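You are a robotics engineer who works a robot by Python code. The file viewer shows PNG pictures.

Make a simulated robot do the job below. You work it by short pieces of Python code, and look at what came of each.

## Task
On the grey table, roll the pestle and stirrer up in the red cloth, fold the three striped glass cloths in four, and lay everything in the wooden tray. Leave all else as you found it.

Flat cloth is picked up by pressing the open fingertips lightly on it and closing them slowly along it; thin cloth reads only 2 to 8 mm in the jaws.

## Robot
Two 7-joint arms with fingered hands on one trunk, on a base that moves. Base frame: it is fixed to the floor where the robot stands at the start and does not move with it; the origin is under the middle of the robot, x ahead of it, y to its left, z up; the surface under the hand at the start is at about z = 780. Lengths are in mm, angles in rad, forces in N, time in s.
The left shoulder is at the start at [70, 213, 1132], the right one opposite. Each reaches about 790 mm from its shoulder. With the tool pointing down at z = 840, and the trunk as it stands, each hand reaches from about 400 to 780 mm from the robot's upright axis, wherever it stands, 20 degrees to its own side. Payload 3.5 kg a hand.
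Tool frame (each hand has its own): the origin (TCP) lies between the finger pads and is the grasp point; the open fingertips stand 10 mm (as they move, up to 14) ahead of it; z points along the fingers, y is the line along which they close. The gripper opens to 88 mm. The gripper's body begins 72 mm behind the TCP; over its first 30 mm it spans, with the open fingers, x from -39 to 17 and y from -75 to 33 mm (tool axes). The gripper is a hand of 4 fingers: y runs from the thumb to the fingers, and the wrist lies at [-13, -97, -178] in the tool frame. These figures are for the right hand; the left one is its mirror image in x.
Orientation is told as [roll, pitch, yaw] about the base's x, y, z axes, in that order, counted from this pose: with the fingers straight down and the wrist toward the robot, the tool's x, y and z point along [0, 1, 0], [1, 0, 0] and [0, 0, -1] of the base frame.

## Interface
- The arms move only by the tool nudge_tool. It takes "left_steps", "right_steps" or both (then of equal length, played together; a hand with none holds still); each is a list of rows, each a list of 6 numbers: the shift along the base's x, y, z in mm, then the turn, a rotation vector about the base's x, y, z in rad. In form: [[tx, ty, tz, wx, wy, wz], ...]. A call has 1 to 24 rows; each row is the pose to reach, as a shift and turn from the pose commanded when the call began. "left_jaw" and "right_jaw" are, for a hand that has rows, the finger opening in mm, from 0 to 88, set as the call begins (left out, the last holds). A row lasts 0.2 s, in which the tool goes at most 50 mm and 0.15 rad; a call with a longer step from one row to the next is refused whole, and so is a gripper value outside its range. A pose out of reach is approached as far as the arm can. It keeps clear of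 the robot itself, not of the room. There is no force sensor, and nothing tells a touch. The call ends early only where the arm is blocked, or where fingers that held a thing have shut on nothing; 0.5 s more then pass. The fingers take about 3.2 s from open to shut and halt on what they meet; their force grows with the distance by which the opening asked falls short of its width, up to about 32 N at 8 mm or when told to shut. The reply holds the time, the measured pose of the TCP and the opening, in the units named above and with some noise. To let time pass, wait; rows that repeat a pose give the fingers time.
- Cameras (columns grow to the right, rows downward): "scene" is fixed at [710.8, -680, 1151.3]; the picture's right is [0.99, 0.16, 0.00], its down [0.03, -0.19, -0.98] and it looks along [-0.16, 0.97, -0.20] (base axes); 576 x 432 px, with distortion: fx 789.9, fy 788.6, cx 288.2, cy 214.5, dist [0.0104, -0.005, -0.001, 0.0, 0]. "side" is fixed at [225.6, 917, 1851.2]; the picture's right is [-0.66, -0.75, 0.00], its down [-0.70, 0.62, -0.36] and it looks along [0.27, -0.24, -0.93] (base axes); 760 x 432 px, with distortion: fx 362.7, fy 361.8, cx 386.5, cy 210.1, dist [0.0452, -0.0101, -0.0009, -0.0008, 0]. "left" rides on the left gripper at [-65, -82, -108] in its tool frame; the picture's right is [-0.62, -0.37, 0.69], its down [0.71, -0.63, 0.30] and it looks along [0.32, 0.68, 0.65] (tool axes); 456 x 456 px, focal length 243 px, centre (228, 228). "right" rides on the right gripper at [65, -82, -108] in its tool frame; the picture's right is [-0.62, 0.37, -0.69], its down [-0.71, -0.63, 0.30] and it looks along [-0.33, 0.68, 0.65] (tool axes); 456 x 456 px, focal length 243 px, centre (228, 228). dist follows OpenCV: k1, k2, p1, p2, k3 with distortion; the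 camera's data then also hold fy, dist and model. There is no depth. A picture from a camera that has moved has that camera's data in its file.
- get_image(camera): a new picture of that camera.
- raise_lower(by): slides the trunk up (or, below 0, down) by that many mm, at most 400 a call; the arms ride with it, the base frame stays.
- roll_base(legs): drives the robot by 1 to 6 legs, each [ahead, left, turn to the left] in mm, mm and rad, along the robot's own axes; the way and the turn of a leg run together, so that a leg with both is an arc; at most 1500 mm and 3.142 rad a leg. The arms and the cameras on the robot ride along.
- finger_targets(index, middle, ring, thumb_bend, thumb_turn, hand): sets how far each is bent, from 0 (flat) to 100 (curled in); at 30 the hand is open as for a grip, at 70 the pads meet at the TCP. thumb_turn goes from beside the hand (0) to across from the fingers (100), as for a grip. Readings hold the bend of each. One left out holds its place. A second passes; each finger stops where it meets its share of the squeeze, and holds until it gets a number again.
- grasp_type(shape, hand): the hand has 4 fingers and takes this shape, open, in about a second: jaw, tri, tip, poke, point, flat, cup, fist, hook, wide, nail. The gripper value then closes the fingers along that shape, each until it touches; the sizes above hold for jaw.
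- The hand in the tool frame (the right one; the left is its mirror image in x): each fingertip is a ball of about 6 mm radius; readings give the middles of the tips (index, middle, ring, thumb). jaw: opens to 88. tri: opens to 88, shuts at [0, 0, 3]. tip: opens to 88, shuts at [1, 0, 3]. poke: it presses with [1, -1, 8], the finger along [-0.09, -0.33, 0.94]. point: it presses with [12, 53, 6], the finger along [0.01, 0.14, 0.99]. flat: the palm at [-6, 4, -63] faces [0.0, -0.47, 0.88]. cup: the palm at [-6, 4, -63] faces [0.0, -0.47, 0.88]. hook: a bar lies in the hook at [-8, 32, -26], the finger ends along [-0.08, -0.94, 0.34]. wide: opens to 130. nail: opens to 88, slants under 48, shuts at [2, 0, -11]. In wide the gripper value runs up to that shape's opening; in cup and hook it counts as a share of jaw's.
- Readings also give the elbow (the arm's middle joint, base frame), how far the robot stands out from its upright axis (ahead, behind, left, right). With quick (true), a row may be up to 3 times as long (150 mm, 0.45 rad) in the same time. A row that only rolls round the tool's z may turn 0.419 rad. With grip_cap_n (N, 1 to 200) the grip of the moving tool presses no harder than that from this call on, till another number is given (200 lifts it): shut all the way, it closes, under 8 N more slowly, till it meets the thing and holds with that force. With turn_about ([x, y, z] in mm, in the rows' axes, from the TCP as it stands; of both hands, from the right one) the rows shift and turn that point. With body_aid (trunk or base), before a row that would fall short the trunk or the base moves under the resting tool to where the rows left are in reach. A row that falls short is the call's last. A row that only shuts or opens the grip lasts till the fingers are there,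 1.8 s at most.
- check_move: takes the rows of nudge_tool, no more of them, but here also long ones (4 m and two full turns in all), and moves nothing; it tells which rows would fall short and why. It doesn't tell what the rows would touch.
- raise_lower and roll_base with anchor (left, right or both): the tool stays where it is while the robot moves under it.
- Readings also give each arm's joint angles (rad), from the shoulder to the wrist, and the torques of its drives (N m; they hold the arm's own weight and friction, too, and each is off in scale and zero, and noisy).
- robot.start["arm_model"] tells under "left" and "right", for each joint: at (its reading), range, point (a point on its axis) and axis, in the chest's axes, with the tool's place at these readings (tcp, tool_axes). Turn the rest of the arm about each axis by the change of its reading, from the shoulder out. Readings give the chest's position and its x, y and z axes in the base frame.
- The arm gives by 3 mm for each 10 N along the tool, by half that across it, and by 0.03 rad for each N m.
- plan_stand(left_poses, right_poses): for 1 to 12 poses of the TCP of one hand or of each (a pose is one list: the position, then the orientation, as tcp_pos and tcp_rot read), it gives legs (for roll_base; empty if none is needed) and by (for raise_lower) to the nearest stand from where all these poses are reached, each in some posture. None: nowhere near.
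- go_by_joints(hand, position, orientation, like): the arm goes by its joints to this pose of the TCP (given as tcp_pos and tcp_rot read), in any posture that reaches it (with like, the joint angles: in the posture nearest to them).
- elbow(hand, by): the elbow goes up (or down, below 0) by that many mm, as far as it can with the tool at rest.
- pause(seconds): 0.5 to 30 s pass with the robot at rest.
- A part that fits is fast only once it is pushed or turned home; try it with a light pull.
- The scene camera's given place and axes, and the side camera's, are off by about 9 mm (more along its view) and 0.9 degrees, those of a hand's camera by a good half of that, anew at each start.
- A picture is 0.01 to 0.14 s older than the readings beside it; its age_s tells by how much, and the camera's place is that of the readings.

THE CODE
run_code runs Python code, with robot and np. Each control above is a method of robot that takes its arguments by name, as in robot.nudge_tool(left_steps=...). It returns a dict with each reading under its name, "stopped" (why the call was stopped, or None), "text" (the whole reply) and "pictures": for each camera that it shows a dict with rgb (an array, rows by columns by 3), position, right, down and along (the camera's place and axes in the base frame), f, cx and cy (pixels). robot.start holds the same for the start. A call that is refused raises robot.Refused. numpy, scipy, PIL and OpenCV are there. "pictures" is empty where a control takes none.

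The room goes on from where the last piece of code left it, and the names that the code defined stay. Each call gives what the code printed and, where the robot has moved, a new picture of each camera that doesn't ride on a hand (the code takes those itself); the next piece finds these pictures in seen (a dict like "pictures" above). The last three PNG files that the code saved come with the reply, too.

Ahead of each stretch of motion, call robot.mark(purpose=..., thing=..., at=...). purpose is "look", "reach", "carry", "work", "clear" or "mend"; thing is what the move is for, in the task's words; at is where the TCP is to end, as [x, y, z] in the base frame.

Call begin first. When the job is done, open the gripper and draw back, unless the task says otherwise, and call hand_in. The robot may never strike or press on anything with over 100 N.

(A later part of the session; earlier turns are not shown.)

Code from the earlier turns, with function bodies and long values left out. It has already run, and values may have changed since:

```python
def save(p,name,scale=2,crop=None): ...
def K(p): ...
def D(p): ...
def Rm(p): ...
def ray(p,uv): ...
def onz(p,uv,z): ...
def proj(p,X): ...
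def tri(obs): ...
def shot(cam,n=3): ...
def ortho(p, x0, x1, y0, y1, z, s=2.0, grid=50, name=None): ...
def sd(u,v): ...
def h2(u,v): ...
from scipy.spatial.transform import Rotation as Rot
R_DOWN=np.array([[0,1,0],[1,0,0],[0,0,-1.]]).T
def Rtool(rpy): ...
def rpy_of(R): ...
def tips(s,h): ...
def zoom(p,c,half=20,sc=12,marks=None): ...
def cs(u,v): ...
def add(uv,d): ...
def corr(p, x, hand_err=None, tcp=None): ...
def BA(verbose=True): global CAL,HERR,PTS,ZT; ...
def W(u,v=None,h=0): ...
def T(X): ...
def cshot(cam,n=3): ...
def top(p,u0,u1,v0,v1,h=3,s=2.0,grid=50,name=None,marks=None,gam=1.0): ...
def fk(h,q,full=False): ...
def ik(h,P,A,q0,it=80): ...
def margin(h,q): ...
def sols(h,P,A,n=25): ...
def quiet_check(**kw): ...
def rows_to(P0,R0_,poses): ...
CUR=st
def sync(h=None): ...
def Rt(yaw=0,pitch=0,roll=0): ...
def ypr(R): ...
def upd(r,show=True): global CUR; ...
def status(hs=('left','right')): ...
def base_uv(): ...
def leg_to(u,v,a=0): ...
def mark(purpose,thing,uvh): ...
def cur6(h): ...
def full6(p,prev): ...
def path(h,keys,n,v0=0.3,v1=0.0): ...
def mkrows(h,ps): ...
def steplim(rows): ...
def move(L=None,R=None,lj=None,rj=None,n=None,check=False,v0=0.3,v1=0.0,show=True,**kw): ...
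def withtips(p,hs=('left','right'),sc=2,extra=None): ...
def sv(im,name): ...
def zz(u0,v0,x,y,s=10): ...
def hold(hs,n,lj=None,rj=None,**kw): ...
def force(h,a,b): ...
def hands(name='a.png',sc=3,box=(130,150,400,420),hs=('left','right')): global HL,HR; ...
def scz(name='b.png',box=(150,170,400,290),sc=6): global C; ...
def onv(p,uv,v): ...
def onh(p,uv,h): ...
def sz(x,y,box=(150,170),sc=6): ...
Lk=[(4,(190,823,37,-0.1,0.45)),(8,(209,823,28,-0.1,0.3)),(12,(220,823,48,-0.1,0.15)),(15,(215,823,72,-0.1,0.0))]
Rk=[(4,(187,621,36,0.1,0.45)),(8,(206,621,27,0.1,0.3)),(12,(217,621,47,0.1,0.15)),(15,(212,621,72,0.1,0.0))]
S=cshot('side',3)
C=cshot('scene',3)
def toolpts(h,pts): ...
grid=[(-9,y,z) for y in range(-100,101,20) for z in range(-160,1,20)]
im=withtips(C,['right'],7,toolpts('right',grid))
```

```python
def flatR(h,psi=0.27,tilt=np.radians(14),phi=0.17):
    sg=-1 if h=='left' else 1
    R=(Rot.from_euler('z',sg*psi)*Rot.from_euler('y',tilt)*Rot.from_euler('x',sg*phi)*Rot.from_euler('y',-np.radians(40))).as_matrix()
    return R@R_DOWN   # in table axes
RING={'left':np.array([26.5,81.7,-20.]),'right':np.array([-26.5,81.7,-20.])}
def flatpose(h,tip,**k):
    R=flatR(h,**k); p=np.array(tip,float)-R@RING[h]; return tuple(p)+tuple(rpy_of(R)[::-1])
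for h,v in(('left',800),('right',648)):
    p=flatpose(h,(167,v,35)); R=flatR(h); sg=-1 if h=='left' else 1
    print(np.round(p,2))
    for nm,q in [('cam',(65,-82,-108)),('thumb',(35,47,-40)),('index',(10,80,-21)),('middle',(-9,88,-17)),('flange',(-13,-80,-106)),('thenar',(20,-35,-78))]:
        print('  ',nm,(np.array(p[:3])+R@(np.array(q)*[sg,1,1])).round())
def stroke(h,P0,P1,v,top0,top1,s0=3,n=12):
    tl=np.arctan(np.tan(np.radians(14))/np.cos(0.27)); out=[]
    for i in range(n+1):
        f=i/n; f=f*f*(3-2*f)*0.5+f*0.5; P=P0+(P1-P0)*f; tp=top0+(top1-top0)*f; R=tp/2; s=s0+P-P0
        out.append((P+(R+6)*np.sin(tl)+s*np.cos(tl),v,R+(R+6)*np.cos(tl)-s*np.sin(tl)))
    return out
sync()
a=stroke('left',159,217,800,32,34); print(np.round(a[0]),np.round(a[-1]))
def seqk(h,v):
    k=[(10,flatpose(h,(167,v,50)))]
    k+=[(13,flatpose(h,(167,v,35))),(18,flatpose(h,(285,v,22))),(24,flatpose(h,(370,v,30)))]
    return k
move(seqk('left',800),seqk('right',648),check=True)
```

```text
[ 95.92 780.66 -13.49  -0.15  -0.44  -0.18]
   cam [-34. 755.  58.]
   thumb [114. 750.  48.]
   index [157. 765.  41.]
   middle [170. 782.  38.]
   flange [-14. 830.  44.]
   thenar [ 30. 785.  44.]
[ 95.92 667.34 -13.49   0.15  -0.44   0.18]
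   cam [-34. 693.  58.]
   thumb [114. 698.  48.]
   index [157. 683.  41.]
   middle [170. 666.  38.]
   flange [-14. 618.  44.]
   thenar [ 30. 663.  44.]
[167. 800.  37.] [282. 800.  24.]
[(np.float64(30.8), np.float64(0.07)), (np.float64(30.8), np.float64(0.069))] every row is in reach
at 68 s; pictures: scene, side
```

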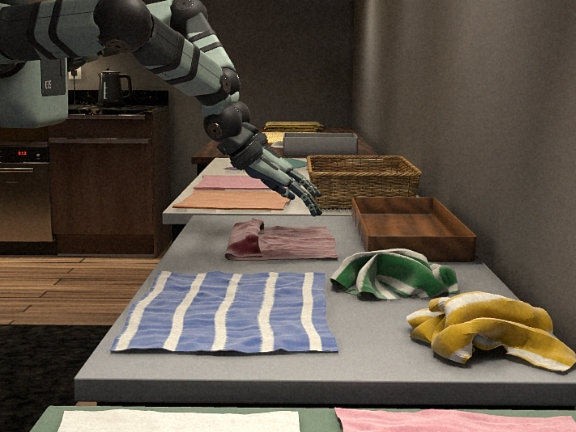

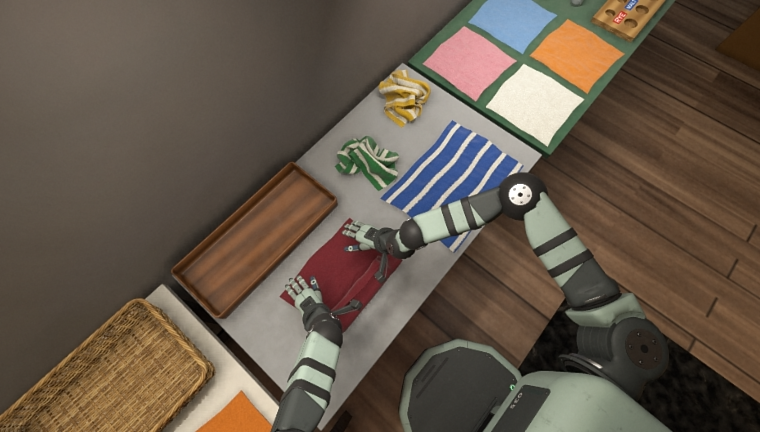

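```python
move([(11,flatpose('left',(167,800,48)))],[(11,flatpose('right',(164,648,48)))])
pre=CUR; sync()
move([(4,flatpose('left',(167,800,34.5)))],[(4,flatpose('right',(164,648,33.5)))])
for h in('left','right'): print(force(h,pre,CUR),T(tips(CUR,h)).round(1).tolist())
hands(sc=1.5,box=(0,0,456,456)); scz(box=(130,190,380,290))
```

```text
t70.2 L uvh [ 95.8 780.   -0.5] err [-0.1 -0.7 -0. ] ypr [-0.14 -0.44 -0.18] open 80.6 q [ 1.69 -0.08  0.2   1.96 -0.31  1.37 -0.38] tiph [54.1 51.3 48.1 60.6]
t70.2 R uvh [ 93.  668.1  -0.2] err [0.1 0.7 0.3] ypr [ 0.15 -0.43  0.19] open 80.6 q [ 1.47  0.3   0.35  1.92 -1.05  1.09 -1.45] tiph [53.1 49.7 46.8 60.2]
t71.5 L uvh [ 95.9 780.8 -13.9] err [0.  0.1 0.1] ypr [-0.16 -0.44 -0.18] open 80.6 q [ 1.65 -0.13  0.14  1.92 -0.36  1.36 -0.35] tiph [40.7 37.9 36.  47.3]
t71.5 R uvh [ 92.9 666.6 -14.8] err [ 0.  -0.8  0.2] ypr [ 0.15 -0.45  0.18] open 80.6 q [ 1.41  0.29  0.34  1.86 -1.11  1.08 -1.49] tiph [39.4 36.4 33.4 45.8]
(array([-0.1,  0.4,  1.1]), array([-0.24, -0.94, -0.81,  0.01, -0.15, -0.22,  0.1 ])) [[157.0, 765.0, 40.7], [170.2, 781.8, 37.9], [167.7, 800.4, 36.0], [114.5, 752.1, 47.3]]
(array([-0.3,  0.1,  0.4]), array([-0.6 , -0.76, -0.51, -0.36, -0.13,  0.09, -0.04])) [[154.6, 682.6, 39.4], [167.9, 666.3, 36.4], [164.4, 645.9, 33.4], [112.0, 696.3, 45.8]]
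at 71 s; pictures: scene, side, a.png, b.png
```

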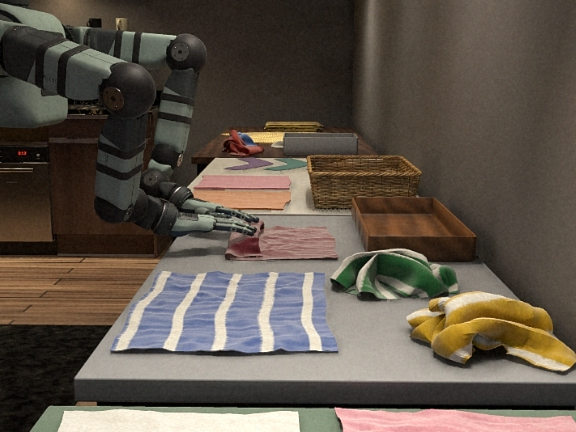

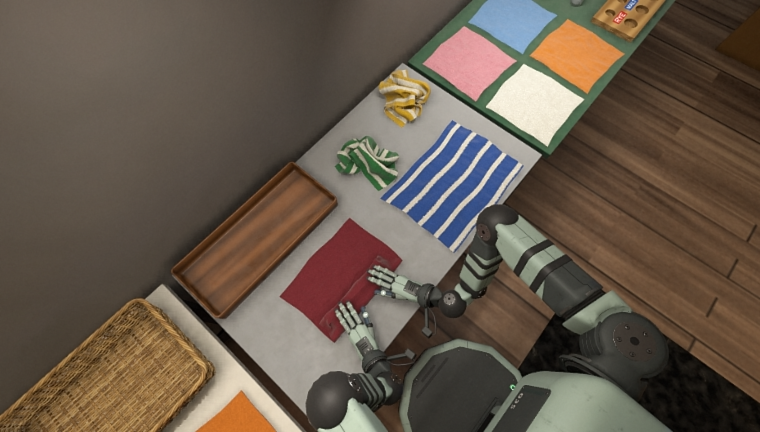

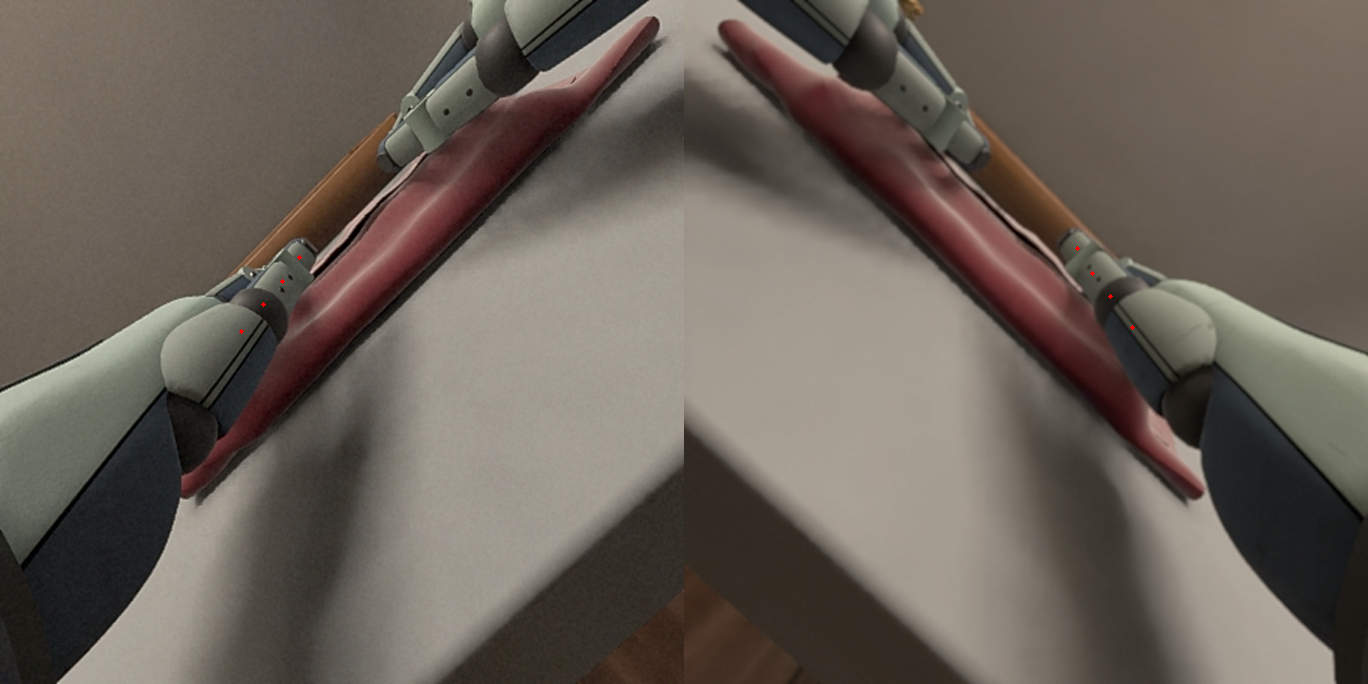

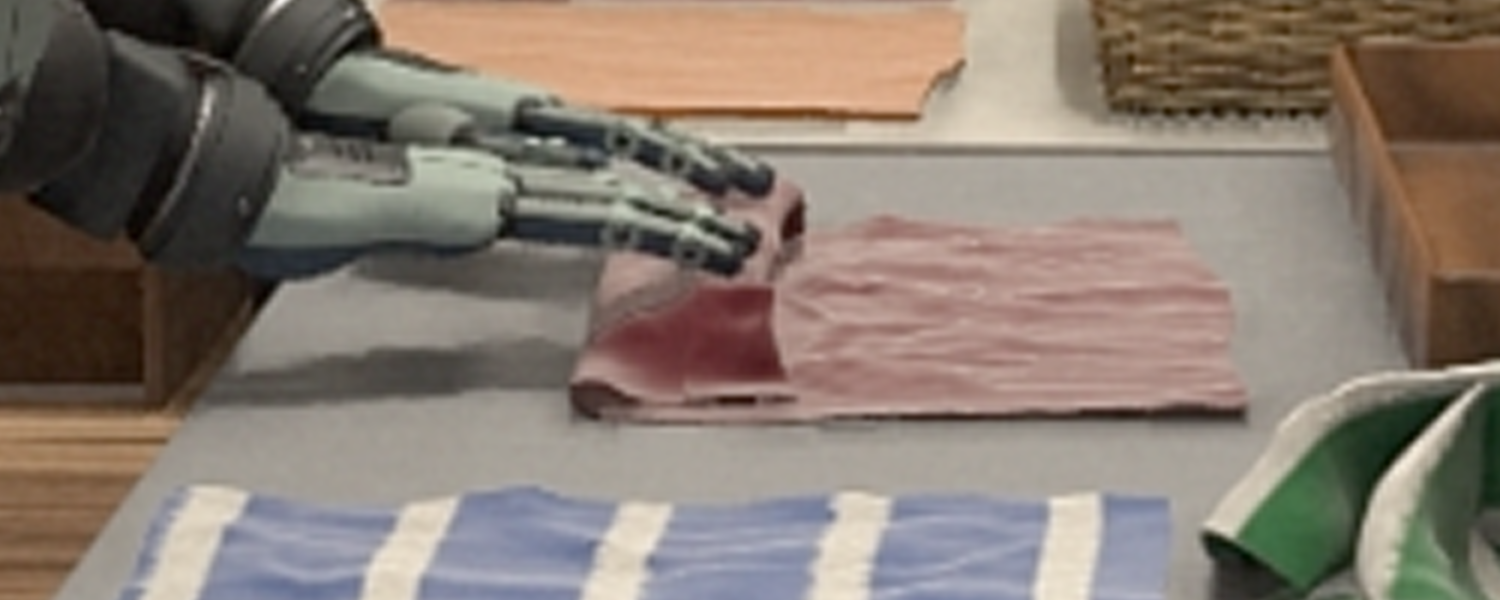

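```python
mark('work','red cloth',(210,780,-28))
move([(2,flatpose('left',(168,800,30.5)))],[(2,flatpose('right',(165,648,29.5)))])
for h in('left','right'): print(force(h,pre,CUR),T(tips(CUR,h)).round(1).tolist(),CUR[h+'_bend'])
scz(box=(130,190,380,290))
```

```text
t72.3 L uvh [ 97.1 780.9 -16.7] err [0.2 0.3 1.3] ypr [-0.16 -0.45 -0.18] open 80.6 q [ 1.64 -0.13  0.14  1.9  -0.36  1.36 -0.35] tiph [38.1 35.3 34.9 44.5]
t72.3 R uvh [ 94.  666.5 -18.8] err [ 0.1 -0.8  0.2] ypr [ 0.15 -0.45  0.18] open 80.6 q [ 1.4   0.28  0.34  1.84 -1.1   1.07 -1.48] tiph [35.6 32.6 32.3 41.9]
(array([ 2.1, -0.6,  1.4]), array([-1.63, -0.92, -1.14,  0.91, -0.03, -0.45,  0.12])) [[158.0, 765.1, 38.1], [171.2, 781.8, 35.3], [169.5, 799.8, 34.9], [115.4, 752.2, 44.5]] [1.0, 0.0, 0.0, 70.0, 0.0]
(array([-0.2, -0.1,  2.7]), array([-1.95, -0.81, -0.84, -0.27,  0.21,  0.17,  0.05])) [[155.5, 682.5, 35.6], [168.8, 666.2, 32.6], [165.5, 648.0, 32.3], [112.8, 696.1, 41.9]] [0.0, 1.0, 0.0, 70.0, 0.0]
at 73 s; pictures: scene, side, b.png
```

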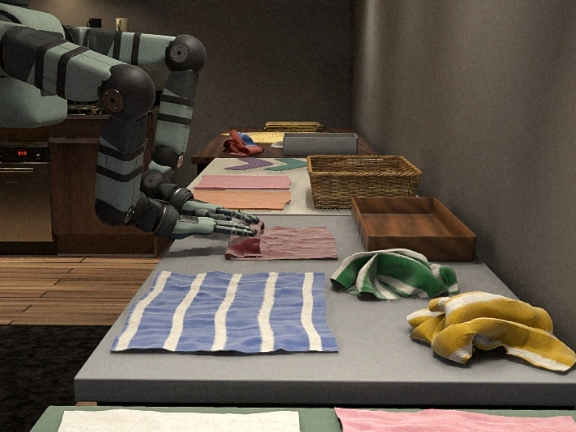

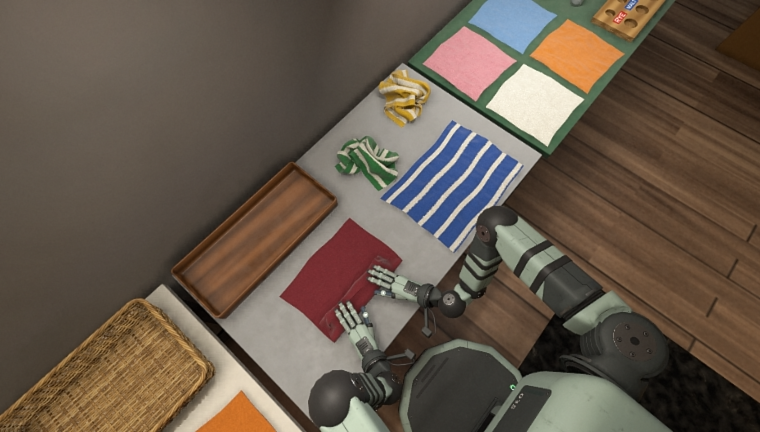

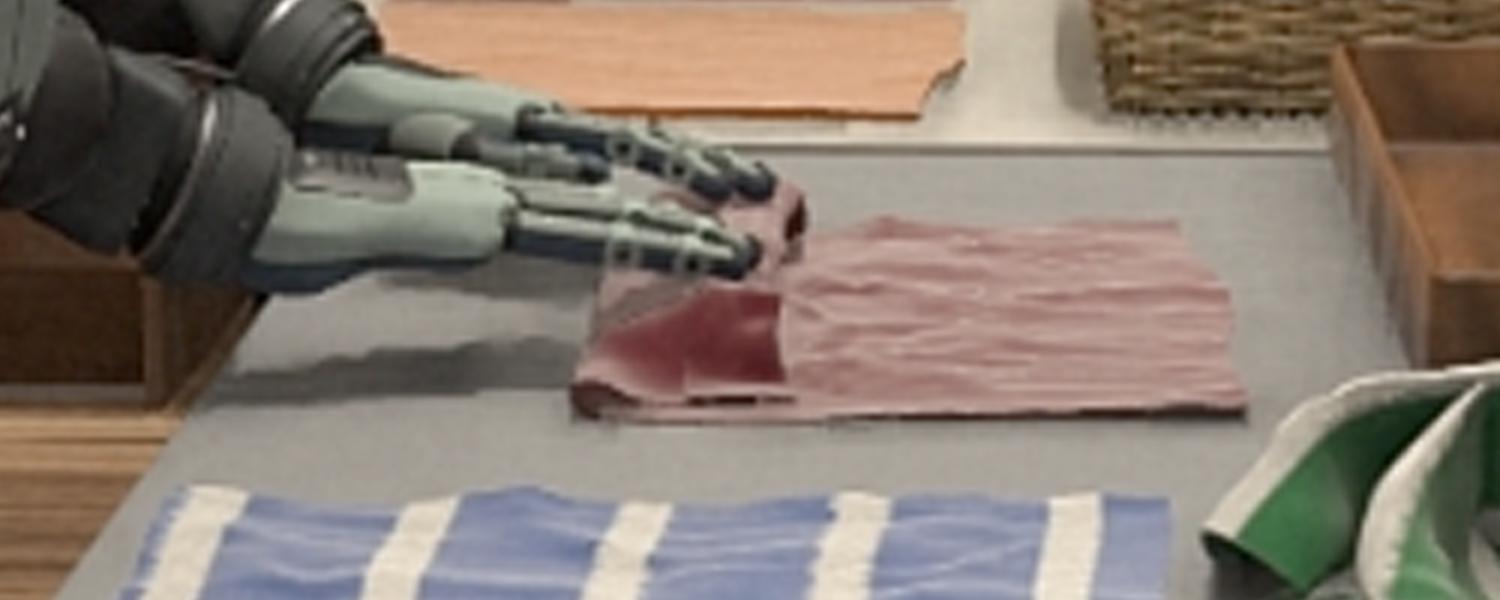

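```python
move([(11,flatpose('left',(228,800,22.5)))],[(11,flatpose('right',(225,648,21.0)))])
for h in('left','right'): print(force(h,pre,CUR),T(tips(CUR,h)).round(1).tolist(),CUR[h+'_bend'])
scz(box=(130,190,380,290))
S=cshot('side',3); top(S,60,400,540,900,15,2.5,grid=50,gam=.6,name='a.png');
```

```text
t75.5 L uvh [157.6 782.4 -21.3] err [0.7 1.7 4.7] ypr [-0.16 -0.46 -0.18] open 80.6 q [ 1.62 -0.04  0.2   1.7  -0.3   1.16 -0.38] tiph [34.1 31.4 26.1 40. ]
t75.5 R uvh [155.1 666.  -23.9] err [ 1.2 -1.3  3.6] ypr [ 0.15 -0.46  0.17] open 80.6 q [ 1.42  0.34  0.5   1.66 -0.67  0.94 -1.18] tiph [30.9 27.9 26.6 36.8]
(array([-0.5,  3.1, 11.2]), array([-3.58, -1.04, -0.82,  1.61,  0.44, -1.94,  0.17])) [[218.1, 766.5, 34.1], [231.3, 783.4, 31.4], [228.0, 801.1, 26.1], [175.5, 753.5, 40.0]] [1.0, 0.0, 0.0, 70.0, 0.0]
(array([-3.1, -2.4,  9.7]), array([-3.72, -0.89, -1.92, -0.27,  1.14, -0.36,  0.1 ])) [[216.3, 681.8, 30.9], [229.2, 666.4, 27.9], [226.3, 646.4, 26.6], [173.7, 695.8, 36.8]] [0.0, 0.0, 0.0, 70.0, 0.0]
at 76 s; pictures: scene, side, b.png, a.png
```

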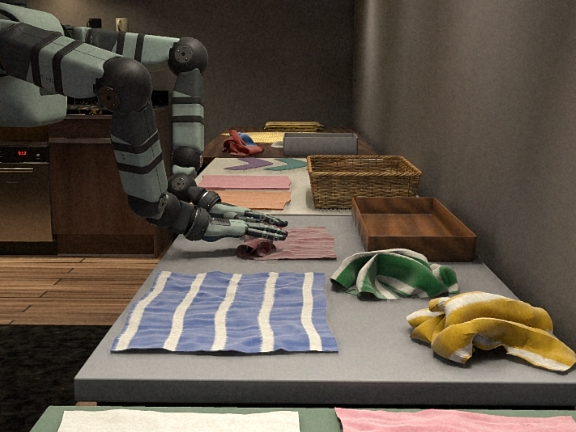

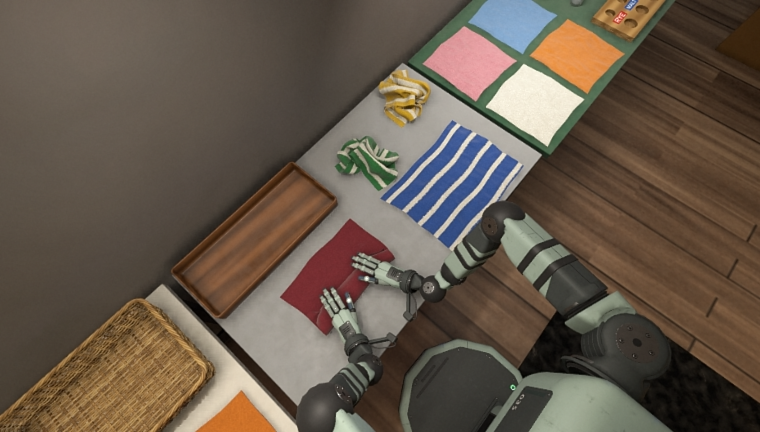

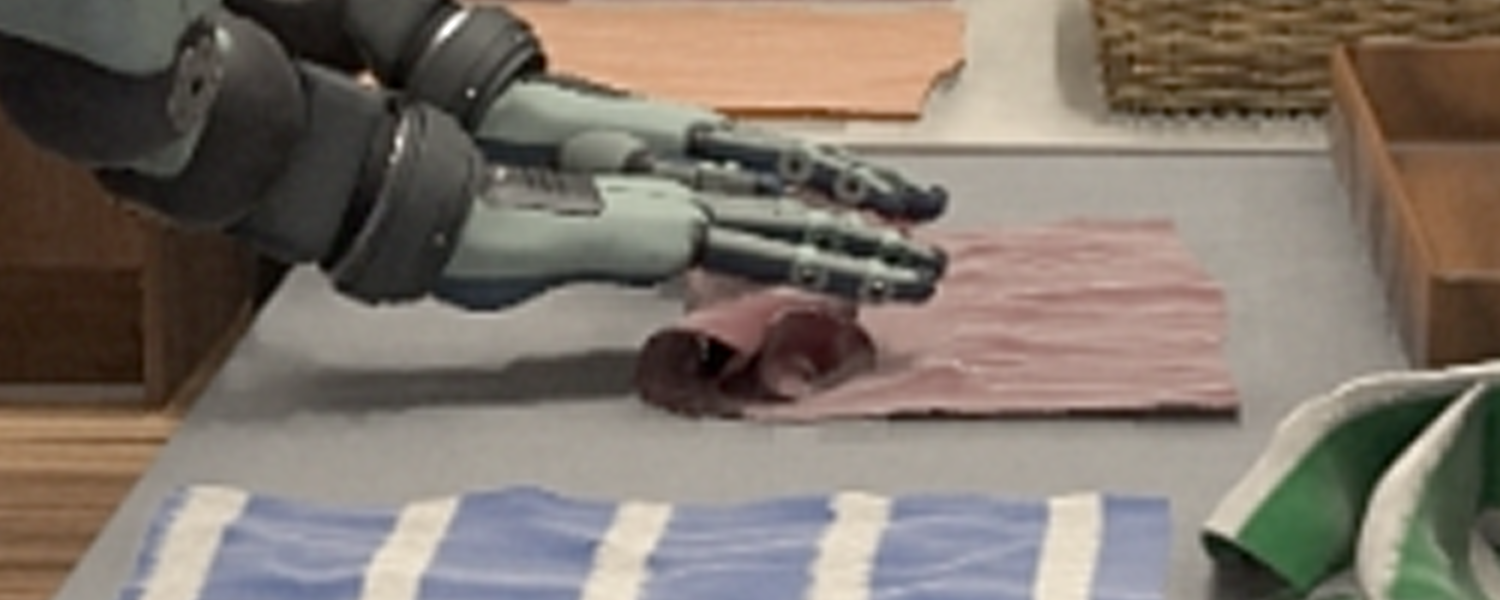

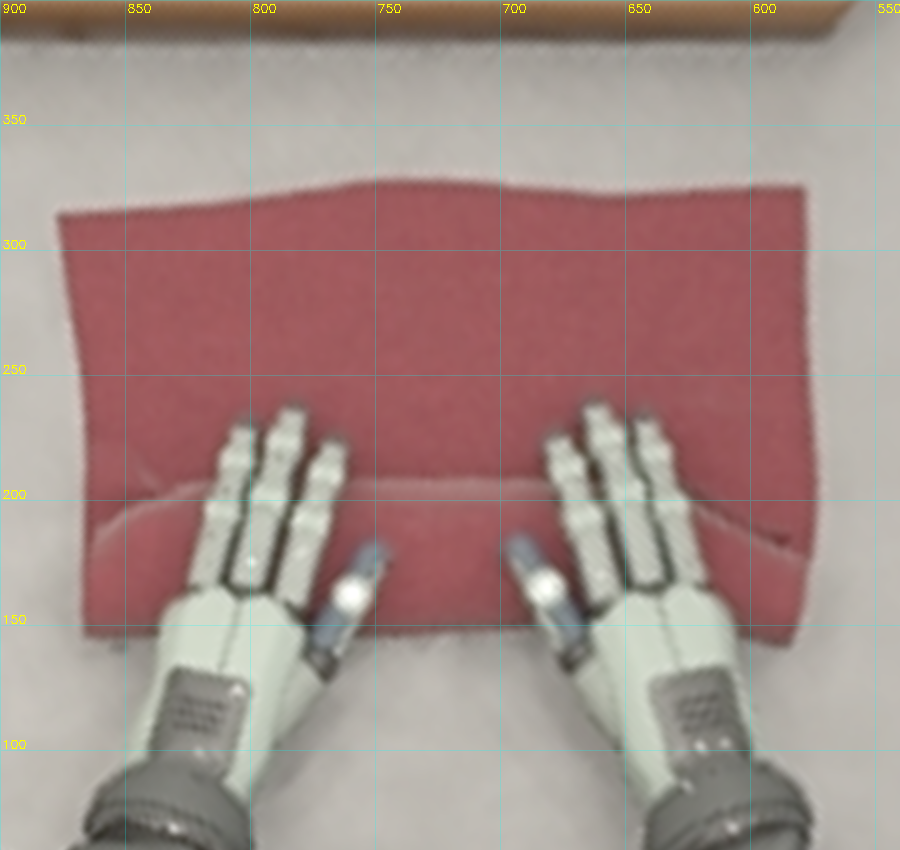

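```python
move([(10,flatpose('left',(282,800,20.0)))],[(10,flatpose('right',(279,648,17.5)))])
for h in('left','right'): print(force(h,pre,CUR),T(tips(CUR,h)).round(1).tolist(),CUR[h+'_bend'])
scz(box=(150,190,400,290))
S=cshot('side',3); top(S,100,400,540,900,15,2.5,grid=50,gam=.6,name='a.png');
```

```text
t78.0 L uvh [210.9 781.4 -26. ] err [-0.   0.8  2.5] ypr [-0.15 -0.45 -0.19] open 80.6 q [ 1.6  -0.01  0.24  1.5  -0.23  0.96 -0.34] tiph [28.8 25.9 21.6 35.2]
t78.0 R uvh [208.4 667.6 -27. ] err [0.5 0.3 4. ] ypr [ 0.15 -0.45  0.19] open 80.6 q [ 1.4   0.33  0.62  1.47 -0.46  0.78 -1.03] tiph [27.7 24.4 22.8 34.5]
(array([-5.3,  1.9,  8.1]), array([-0.64,  0.  , -0.63, -0.42,  0.54, -0.77, -0.01])) [[271.9, 765.9, 28.8], [285.1, 782.7, 25.9], [281.2, 802.0, 21.6], [230.7, 752.4, 35.2]] [1.0, 0.0, 1.0, 70.0, 0.0]
(array([-7.5, -0.5, 11.1]), array([-1.84,  0.33, -2.25, -1.59,  1.51,  0.25, -0.27])) [[269.9, 682.8, 27.7], [282.8, 667.5, 24.4], [279.9, 647.5, 22.8], [225.8, 697.0, 34.5]] [0.0, 0.0, 0.0, 32.0, 1.0]
at 78 s; pictures: scene, side, b.png, a.png
```

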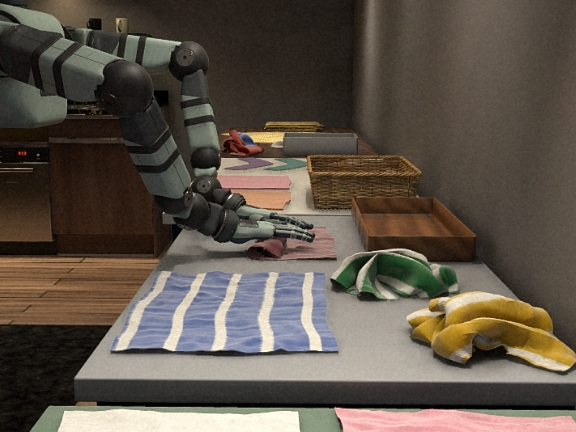

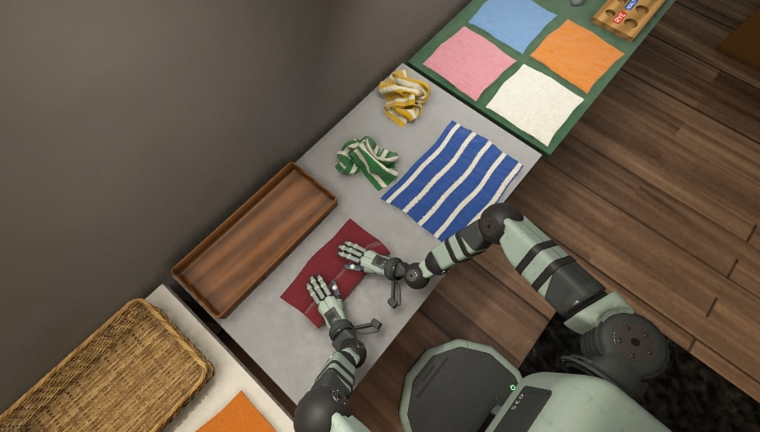

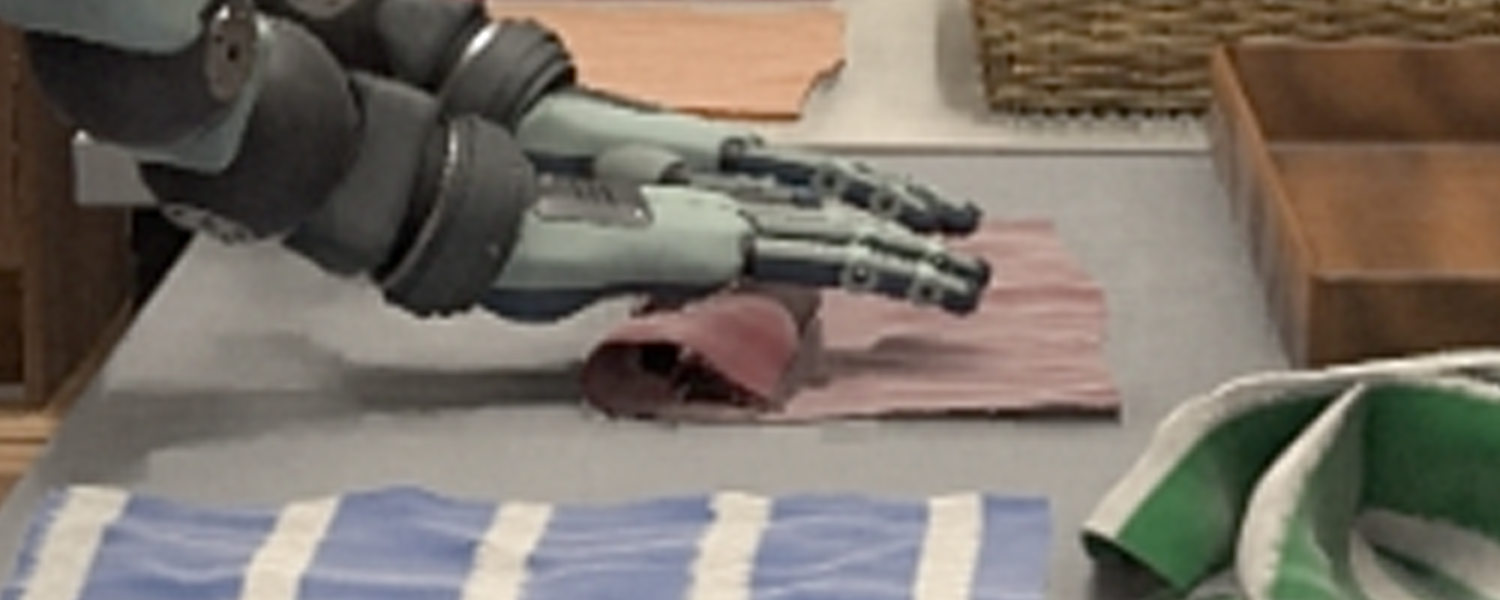

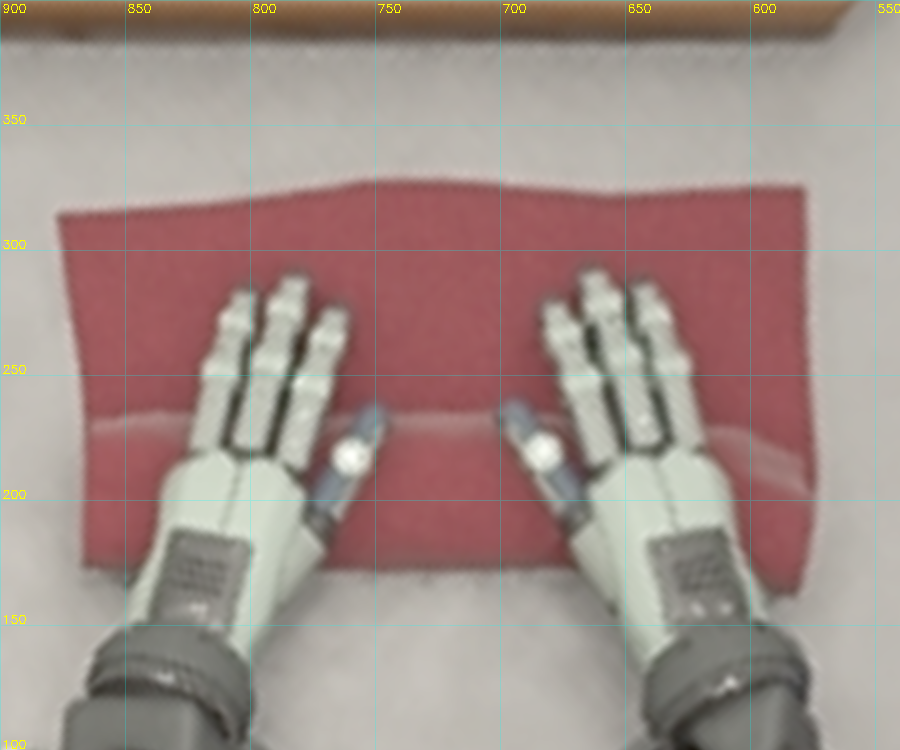

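```python
def back(uL,hL,hR,u_from,h_from):
    k=lambda h,v,du,hh:[(3,flatpose(h,(u_from+du-6,v,h_from+16))),(7,flatpose(h,(uL+du+4,v,hh+14))),(10,flatpose(h,(uL+du,v,hh)))]
    move(k('left',800,0,hL),k('right',648,-3,hR))
    for h in('left','right'): print(force(h,pre,CUR)[0],T(tips(CUR,h)).round(1).tolist())
back(226,32.5,31,282,20)
scz(box=(150,190,400,290))
S=cshot('side',3); top(S,100,400,540,900,15,2.5,grid=50,gam=.6,name='a.png');
```

```text
t80.5 L uvh [155.  781.5 -15.7] err [0.1 0.8 0.3] ypr [-0.15 -0.44 -0.18] open 80.6 q [ 1.66 -0.04  0.2   1.74 -0.28  1.16 -0.36] tiph [38.9 36.1 35.3 45.7]
t80.5 R uvh [152.2 666.5 -18. ] err [ 0.2 -0.8 -0.5] ypr [ 0.15 -0.45  0.18] open 80.6 q [ 1.45  0.35  0.5   1.71 -0.67  0.95 -1.18] tiph [36.2 33.  31.6 44.4]
[-3.6  2.3  4. ] [[216.1, 765.8, 38.9], [229.3, 782.6, 36.1], [227.6, 802.6, 35.3], [174.8, 751.2, 45.7]]
[-4.6 -1.6  2.4] [[213.8, 682.3, 36.2], [226.8, 666.9, 33.0], [223.9, 647.0, 31.6], [170.7, 697.5, 44.4]]
at 81 s; pictures: scene, side, b.png, a.png
```

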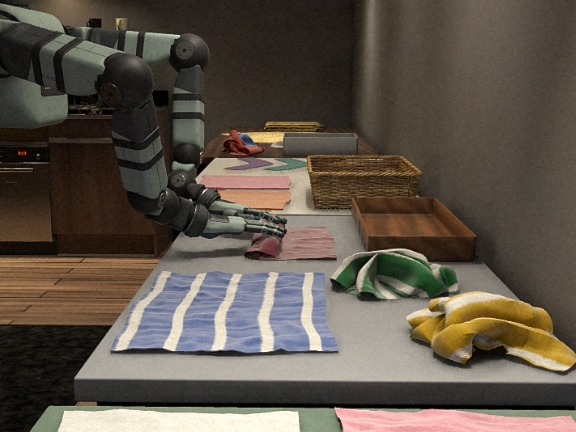

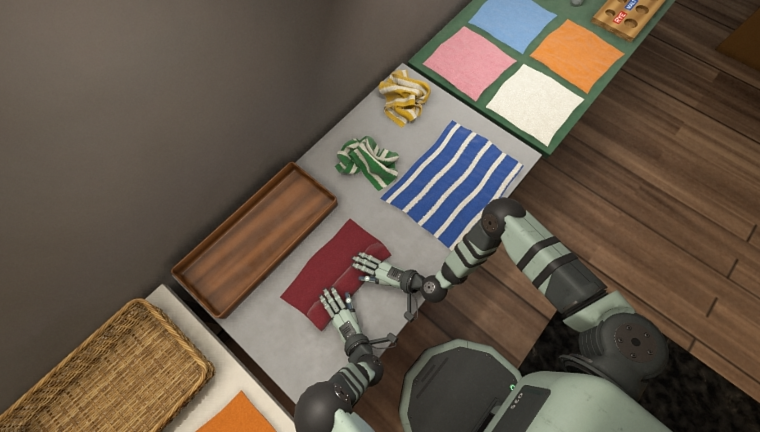

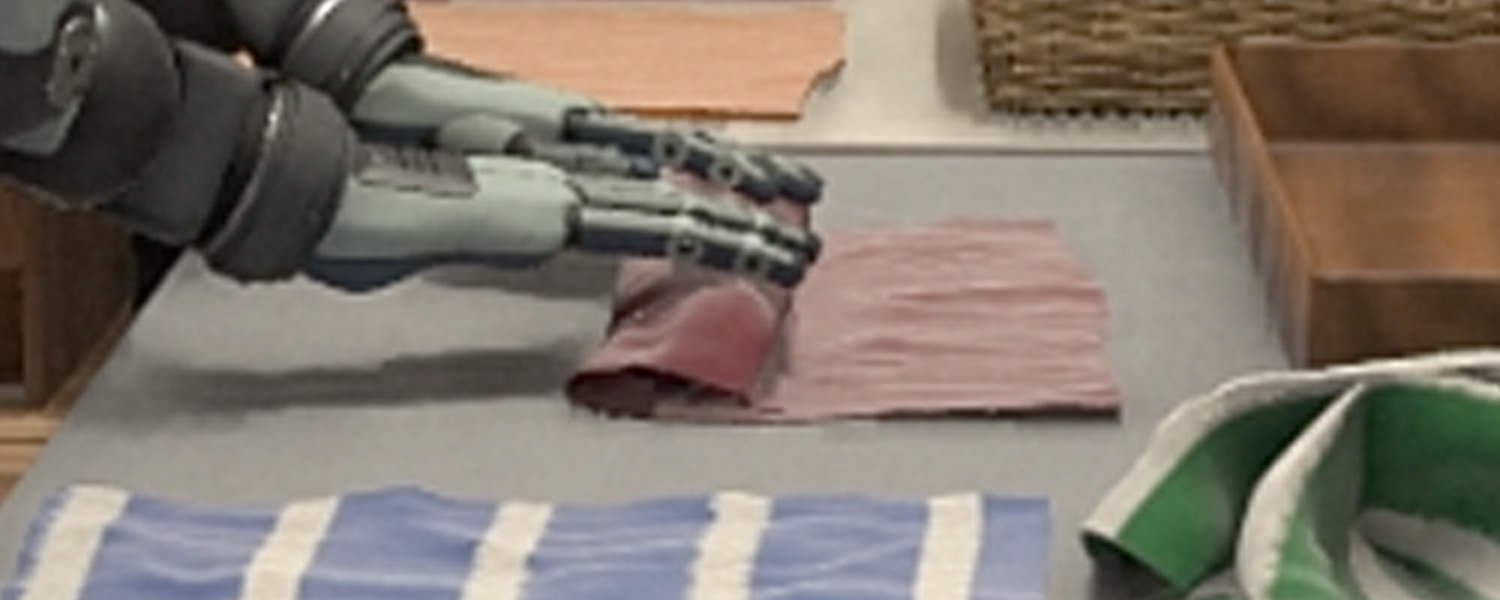

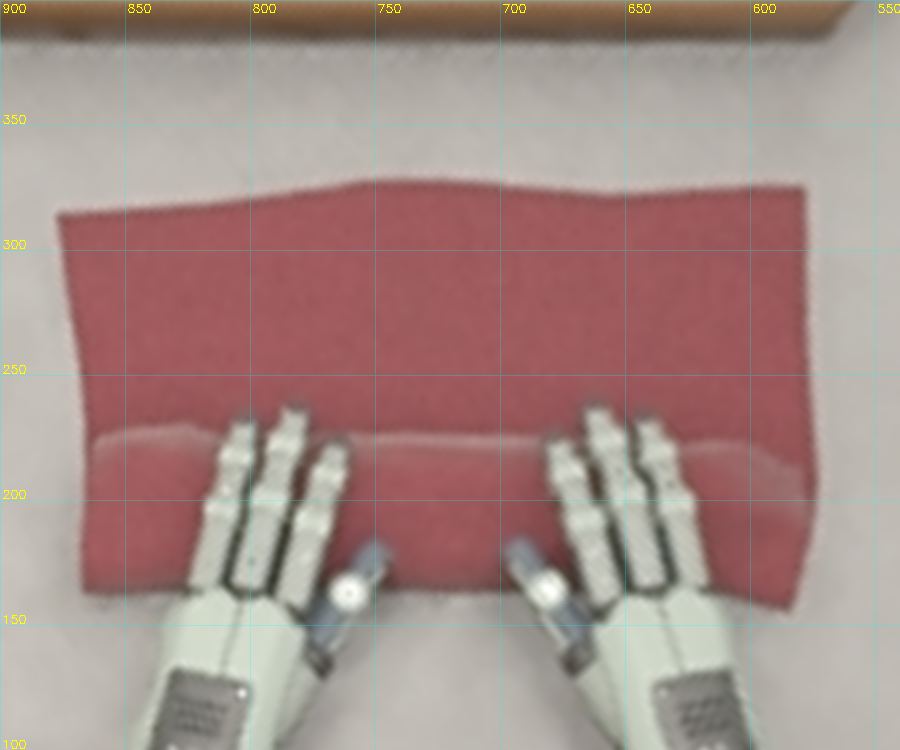

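```python
def strokeK(keys):
    move([(t,flatpose('left',(u,800,h))) for t,u,h in keys],[(t,flatpose('right',(u-3,648,h-2.2))) for t,u,h in keys])
    for h in('left','right'): print(force(h,pre,CUR)[0],T(tips(CUR,h)).round(1).tolist())
strokeK([(2,229,30),(10,282,24),(18,326,20.5)])
scz(box=(150,190,400,290))
S=cshot('side',3); top(S,100,400,540,900,15,2.5,grid=50,gam=.6,name='a.png');
```

```text
t84.7 L uvh [254.5 781.2 -26. ] err [-0.5  0.5  2. ] ypr [-0.15 -0.45 -0.19] open 80.6 q [ 1.56 -0.01  0.24  1.3  -0.19  0.8  -0.3 ] tiph [28.8 25.9 22.  35.4]
t84.7 R uvh [251.9 667.1 -27.1] err [-0.1 -0.2  3.1] ypr [ 0.14 -0.46  0.19] open 80.6 q [ 1.38  0.28  0.67  1.27 -0.35  0.65 -0.93] tiph [27.7 24.4 22.8 35.4]
[-12.9   5.4  11.6] [[315.5, 765.8, 28.8], [328.7, 782.6, 25.9], [325.5, 800.2, 22.0], [273.3, 751.6, 35.4]]
[-9.4 -2.7  9.3] [[313.2, 682.2, 27.7], [326.2, 666.8, 24.4], [323.2, 646.8, 22.8], [270.9, 694.8, 35.4]]
at 85 s; pictures: scene, side, b.png, a.png
```

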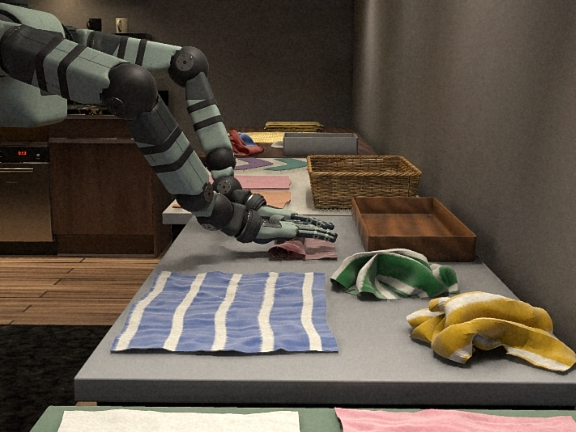

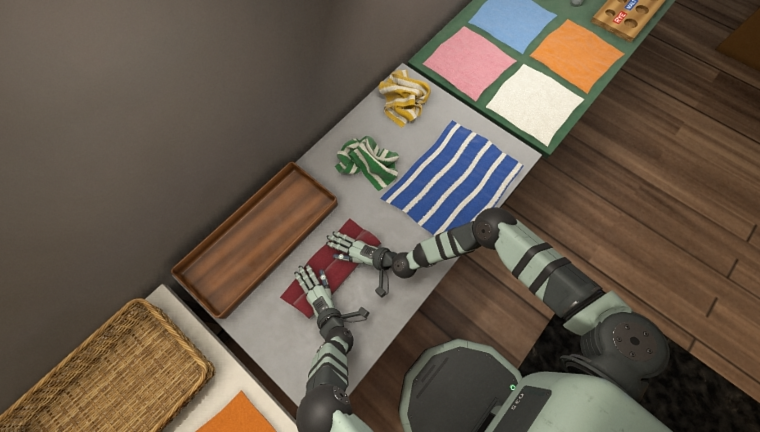

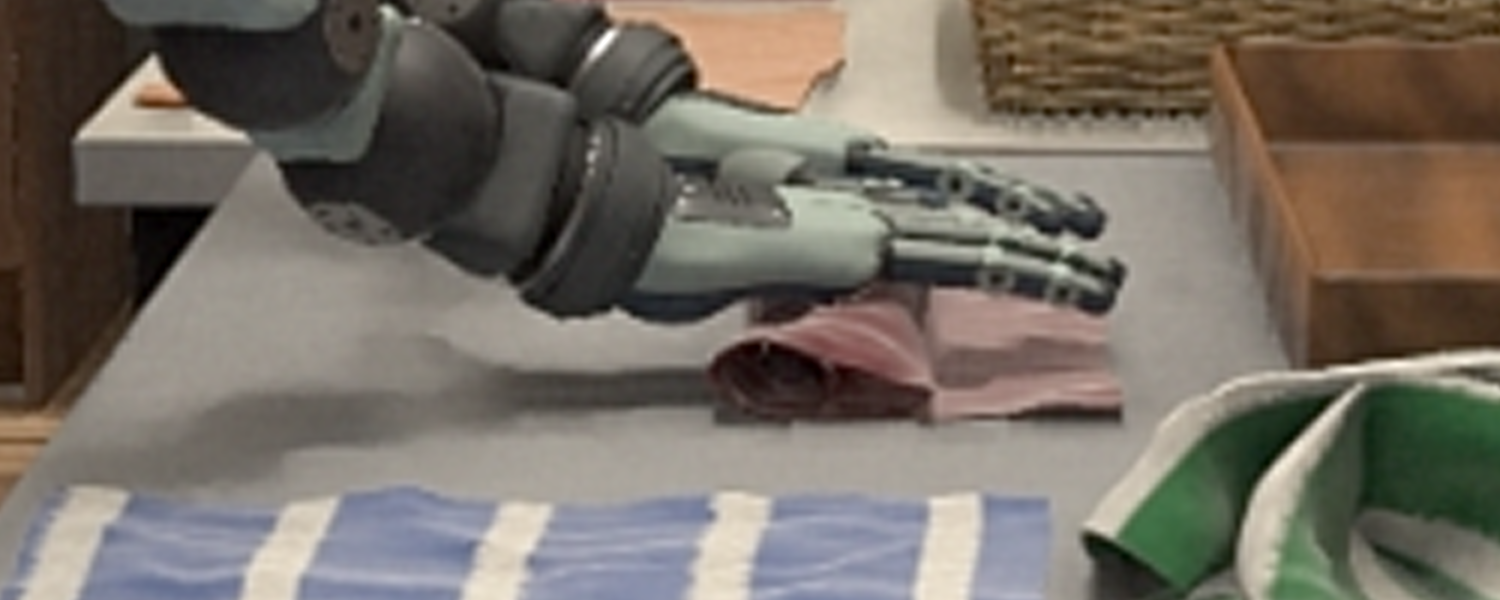

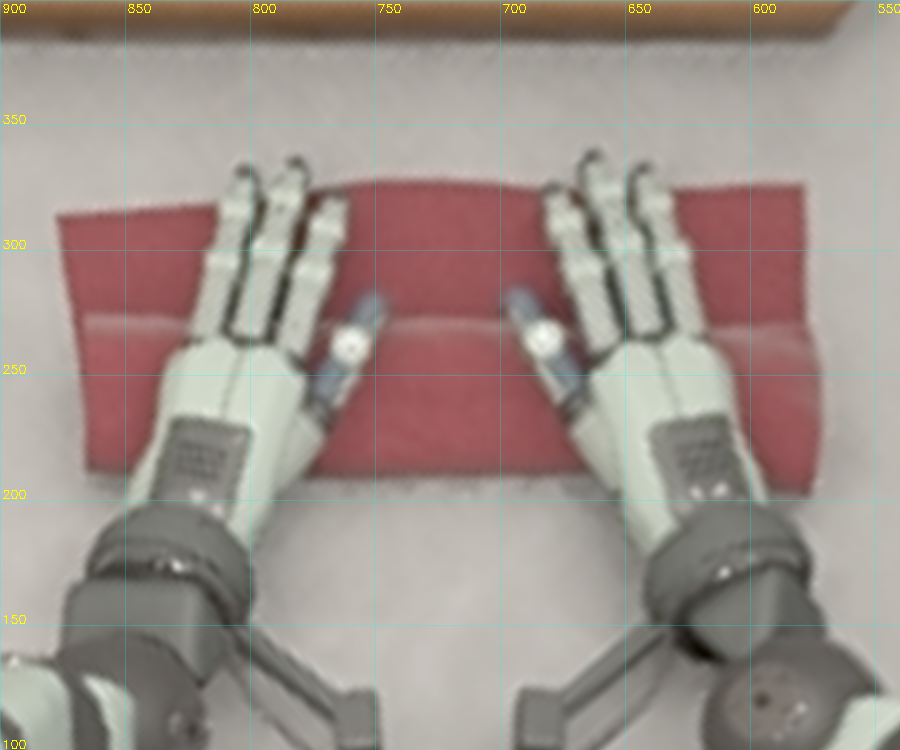

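```python
back(255,34,32,326,20.5)
strokeK([(2,258,32),(10,312,26),(19,365,21.5)])
scz(box=(170,190,420,290))
S=cshot('side',3); top(S,150,420,540,900,15,2.5,grid=50,gam=.6,name='a.png');
```

```text
t87.5 L uvh [184.4 781.2 -14.1] err [0.5 0.5 0.4] ypr [-0.15 -0.45 -0.18] open 80.6 q [ 1.65 -0.03  0.22  1.64 -0.24  1.06 -0.33] tiph [40.6 37.6 35.8 46.7]
t87.5 R uvh [181.2 666.6 -16. ] err [ 0.3 -0.8  0.5] ypr [ 0.15 -0.45  0.18] open 80.6 q [ 1.45  0.35  0.56  1.61 -0.53  0.87 -1.09] tiph [38.3 35.1 33.8 45.2]
[-5.2  2.6  4.6] [[245.5, 765.6, 40.6], [258.7, 782.4, 37.6], [257.1, 802.3, 35.8], [203.0, 751.5, 46.7]]
[-5.8 -1.8  3.2] [[242.9, 682.3, 38.3], [255.9, 667.0, 35.1], [252.4, 646.8, 33.8], [200.2, 696.5, 45.2]]
t92.0 L uvh [294.1 782.  -24.3] err [0.2 1.4 2.7] ypr [-0.15 -0.45 -0.18] open 80.6 q [ 1.51 -0.02  0.26  1.1  -0.17  0.65 -0.28] tiph [30.6 27.7 24.8 37.7]
t92.0 R uvh [291.8 666.3 -26.2] err [ 0.9 -1.1  3. ] ypr [ 0.15 -0.46  0.18] open 80.6 q [ 1.36  0.22  0.69  1.06 -0.27  0.52 -0.85] tiph [28.8 25.7 24.4 35.1]
[-14.9   6.   12.2] [[355.0, 766.4, 30.6], [368.3, 783.2, 27.7], [365.0, 802.3, 24.8], [313.0, 752.2, 37.7]]
[-17.8  -4.1  12.2] [[352.9, 681.7, 28.8], [365.9, 666.4, 25.7], [362.4, 646.2, 24.4], [309.8, 697.3, 35.1]]
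at 92 s; pictures: scene, side, b.png, a.png
```

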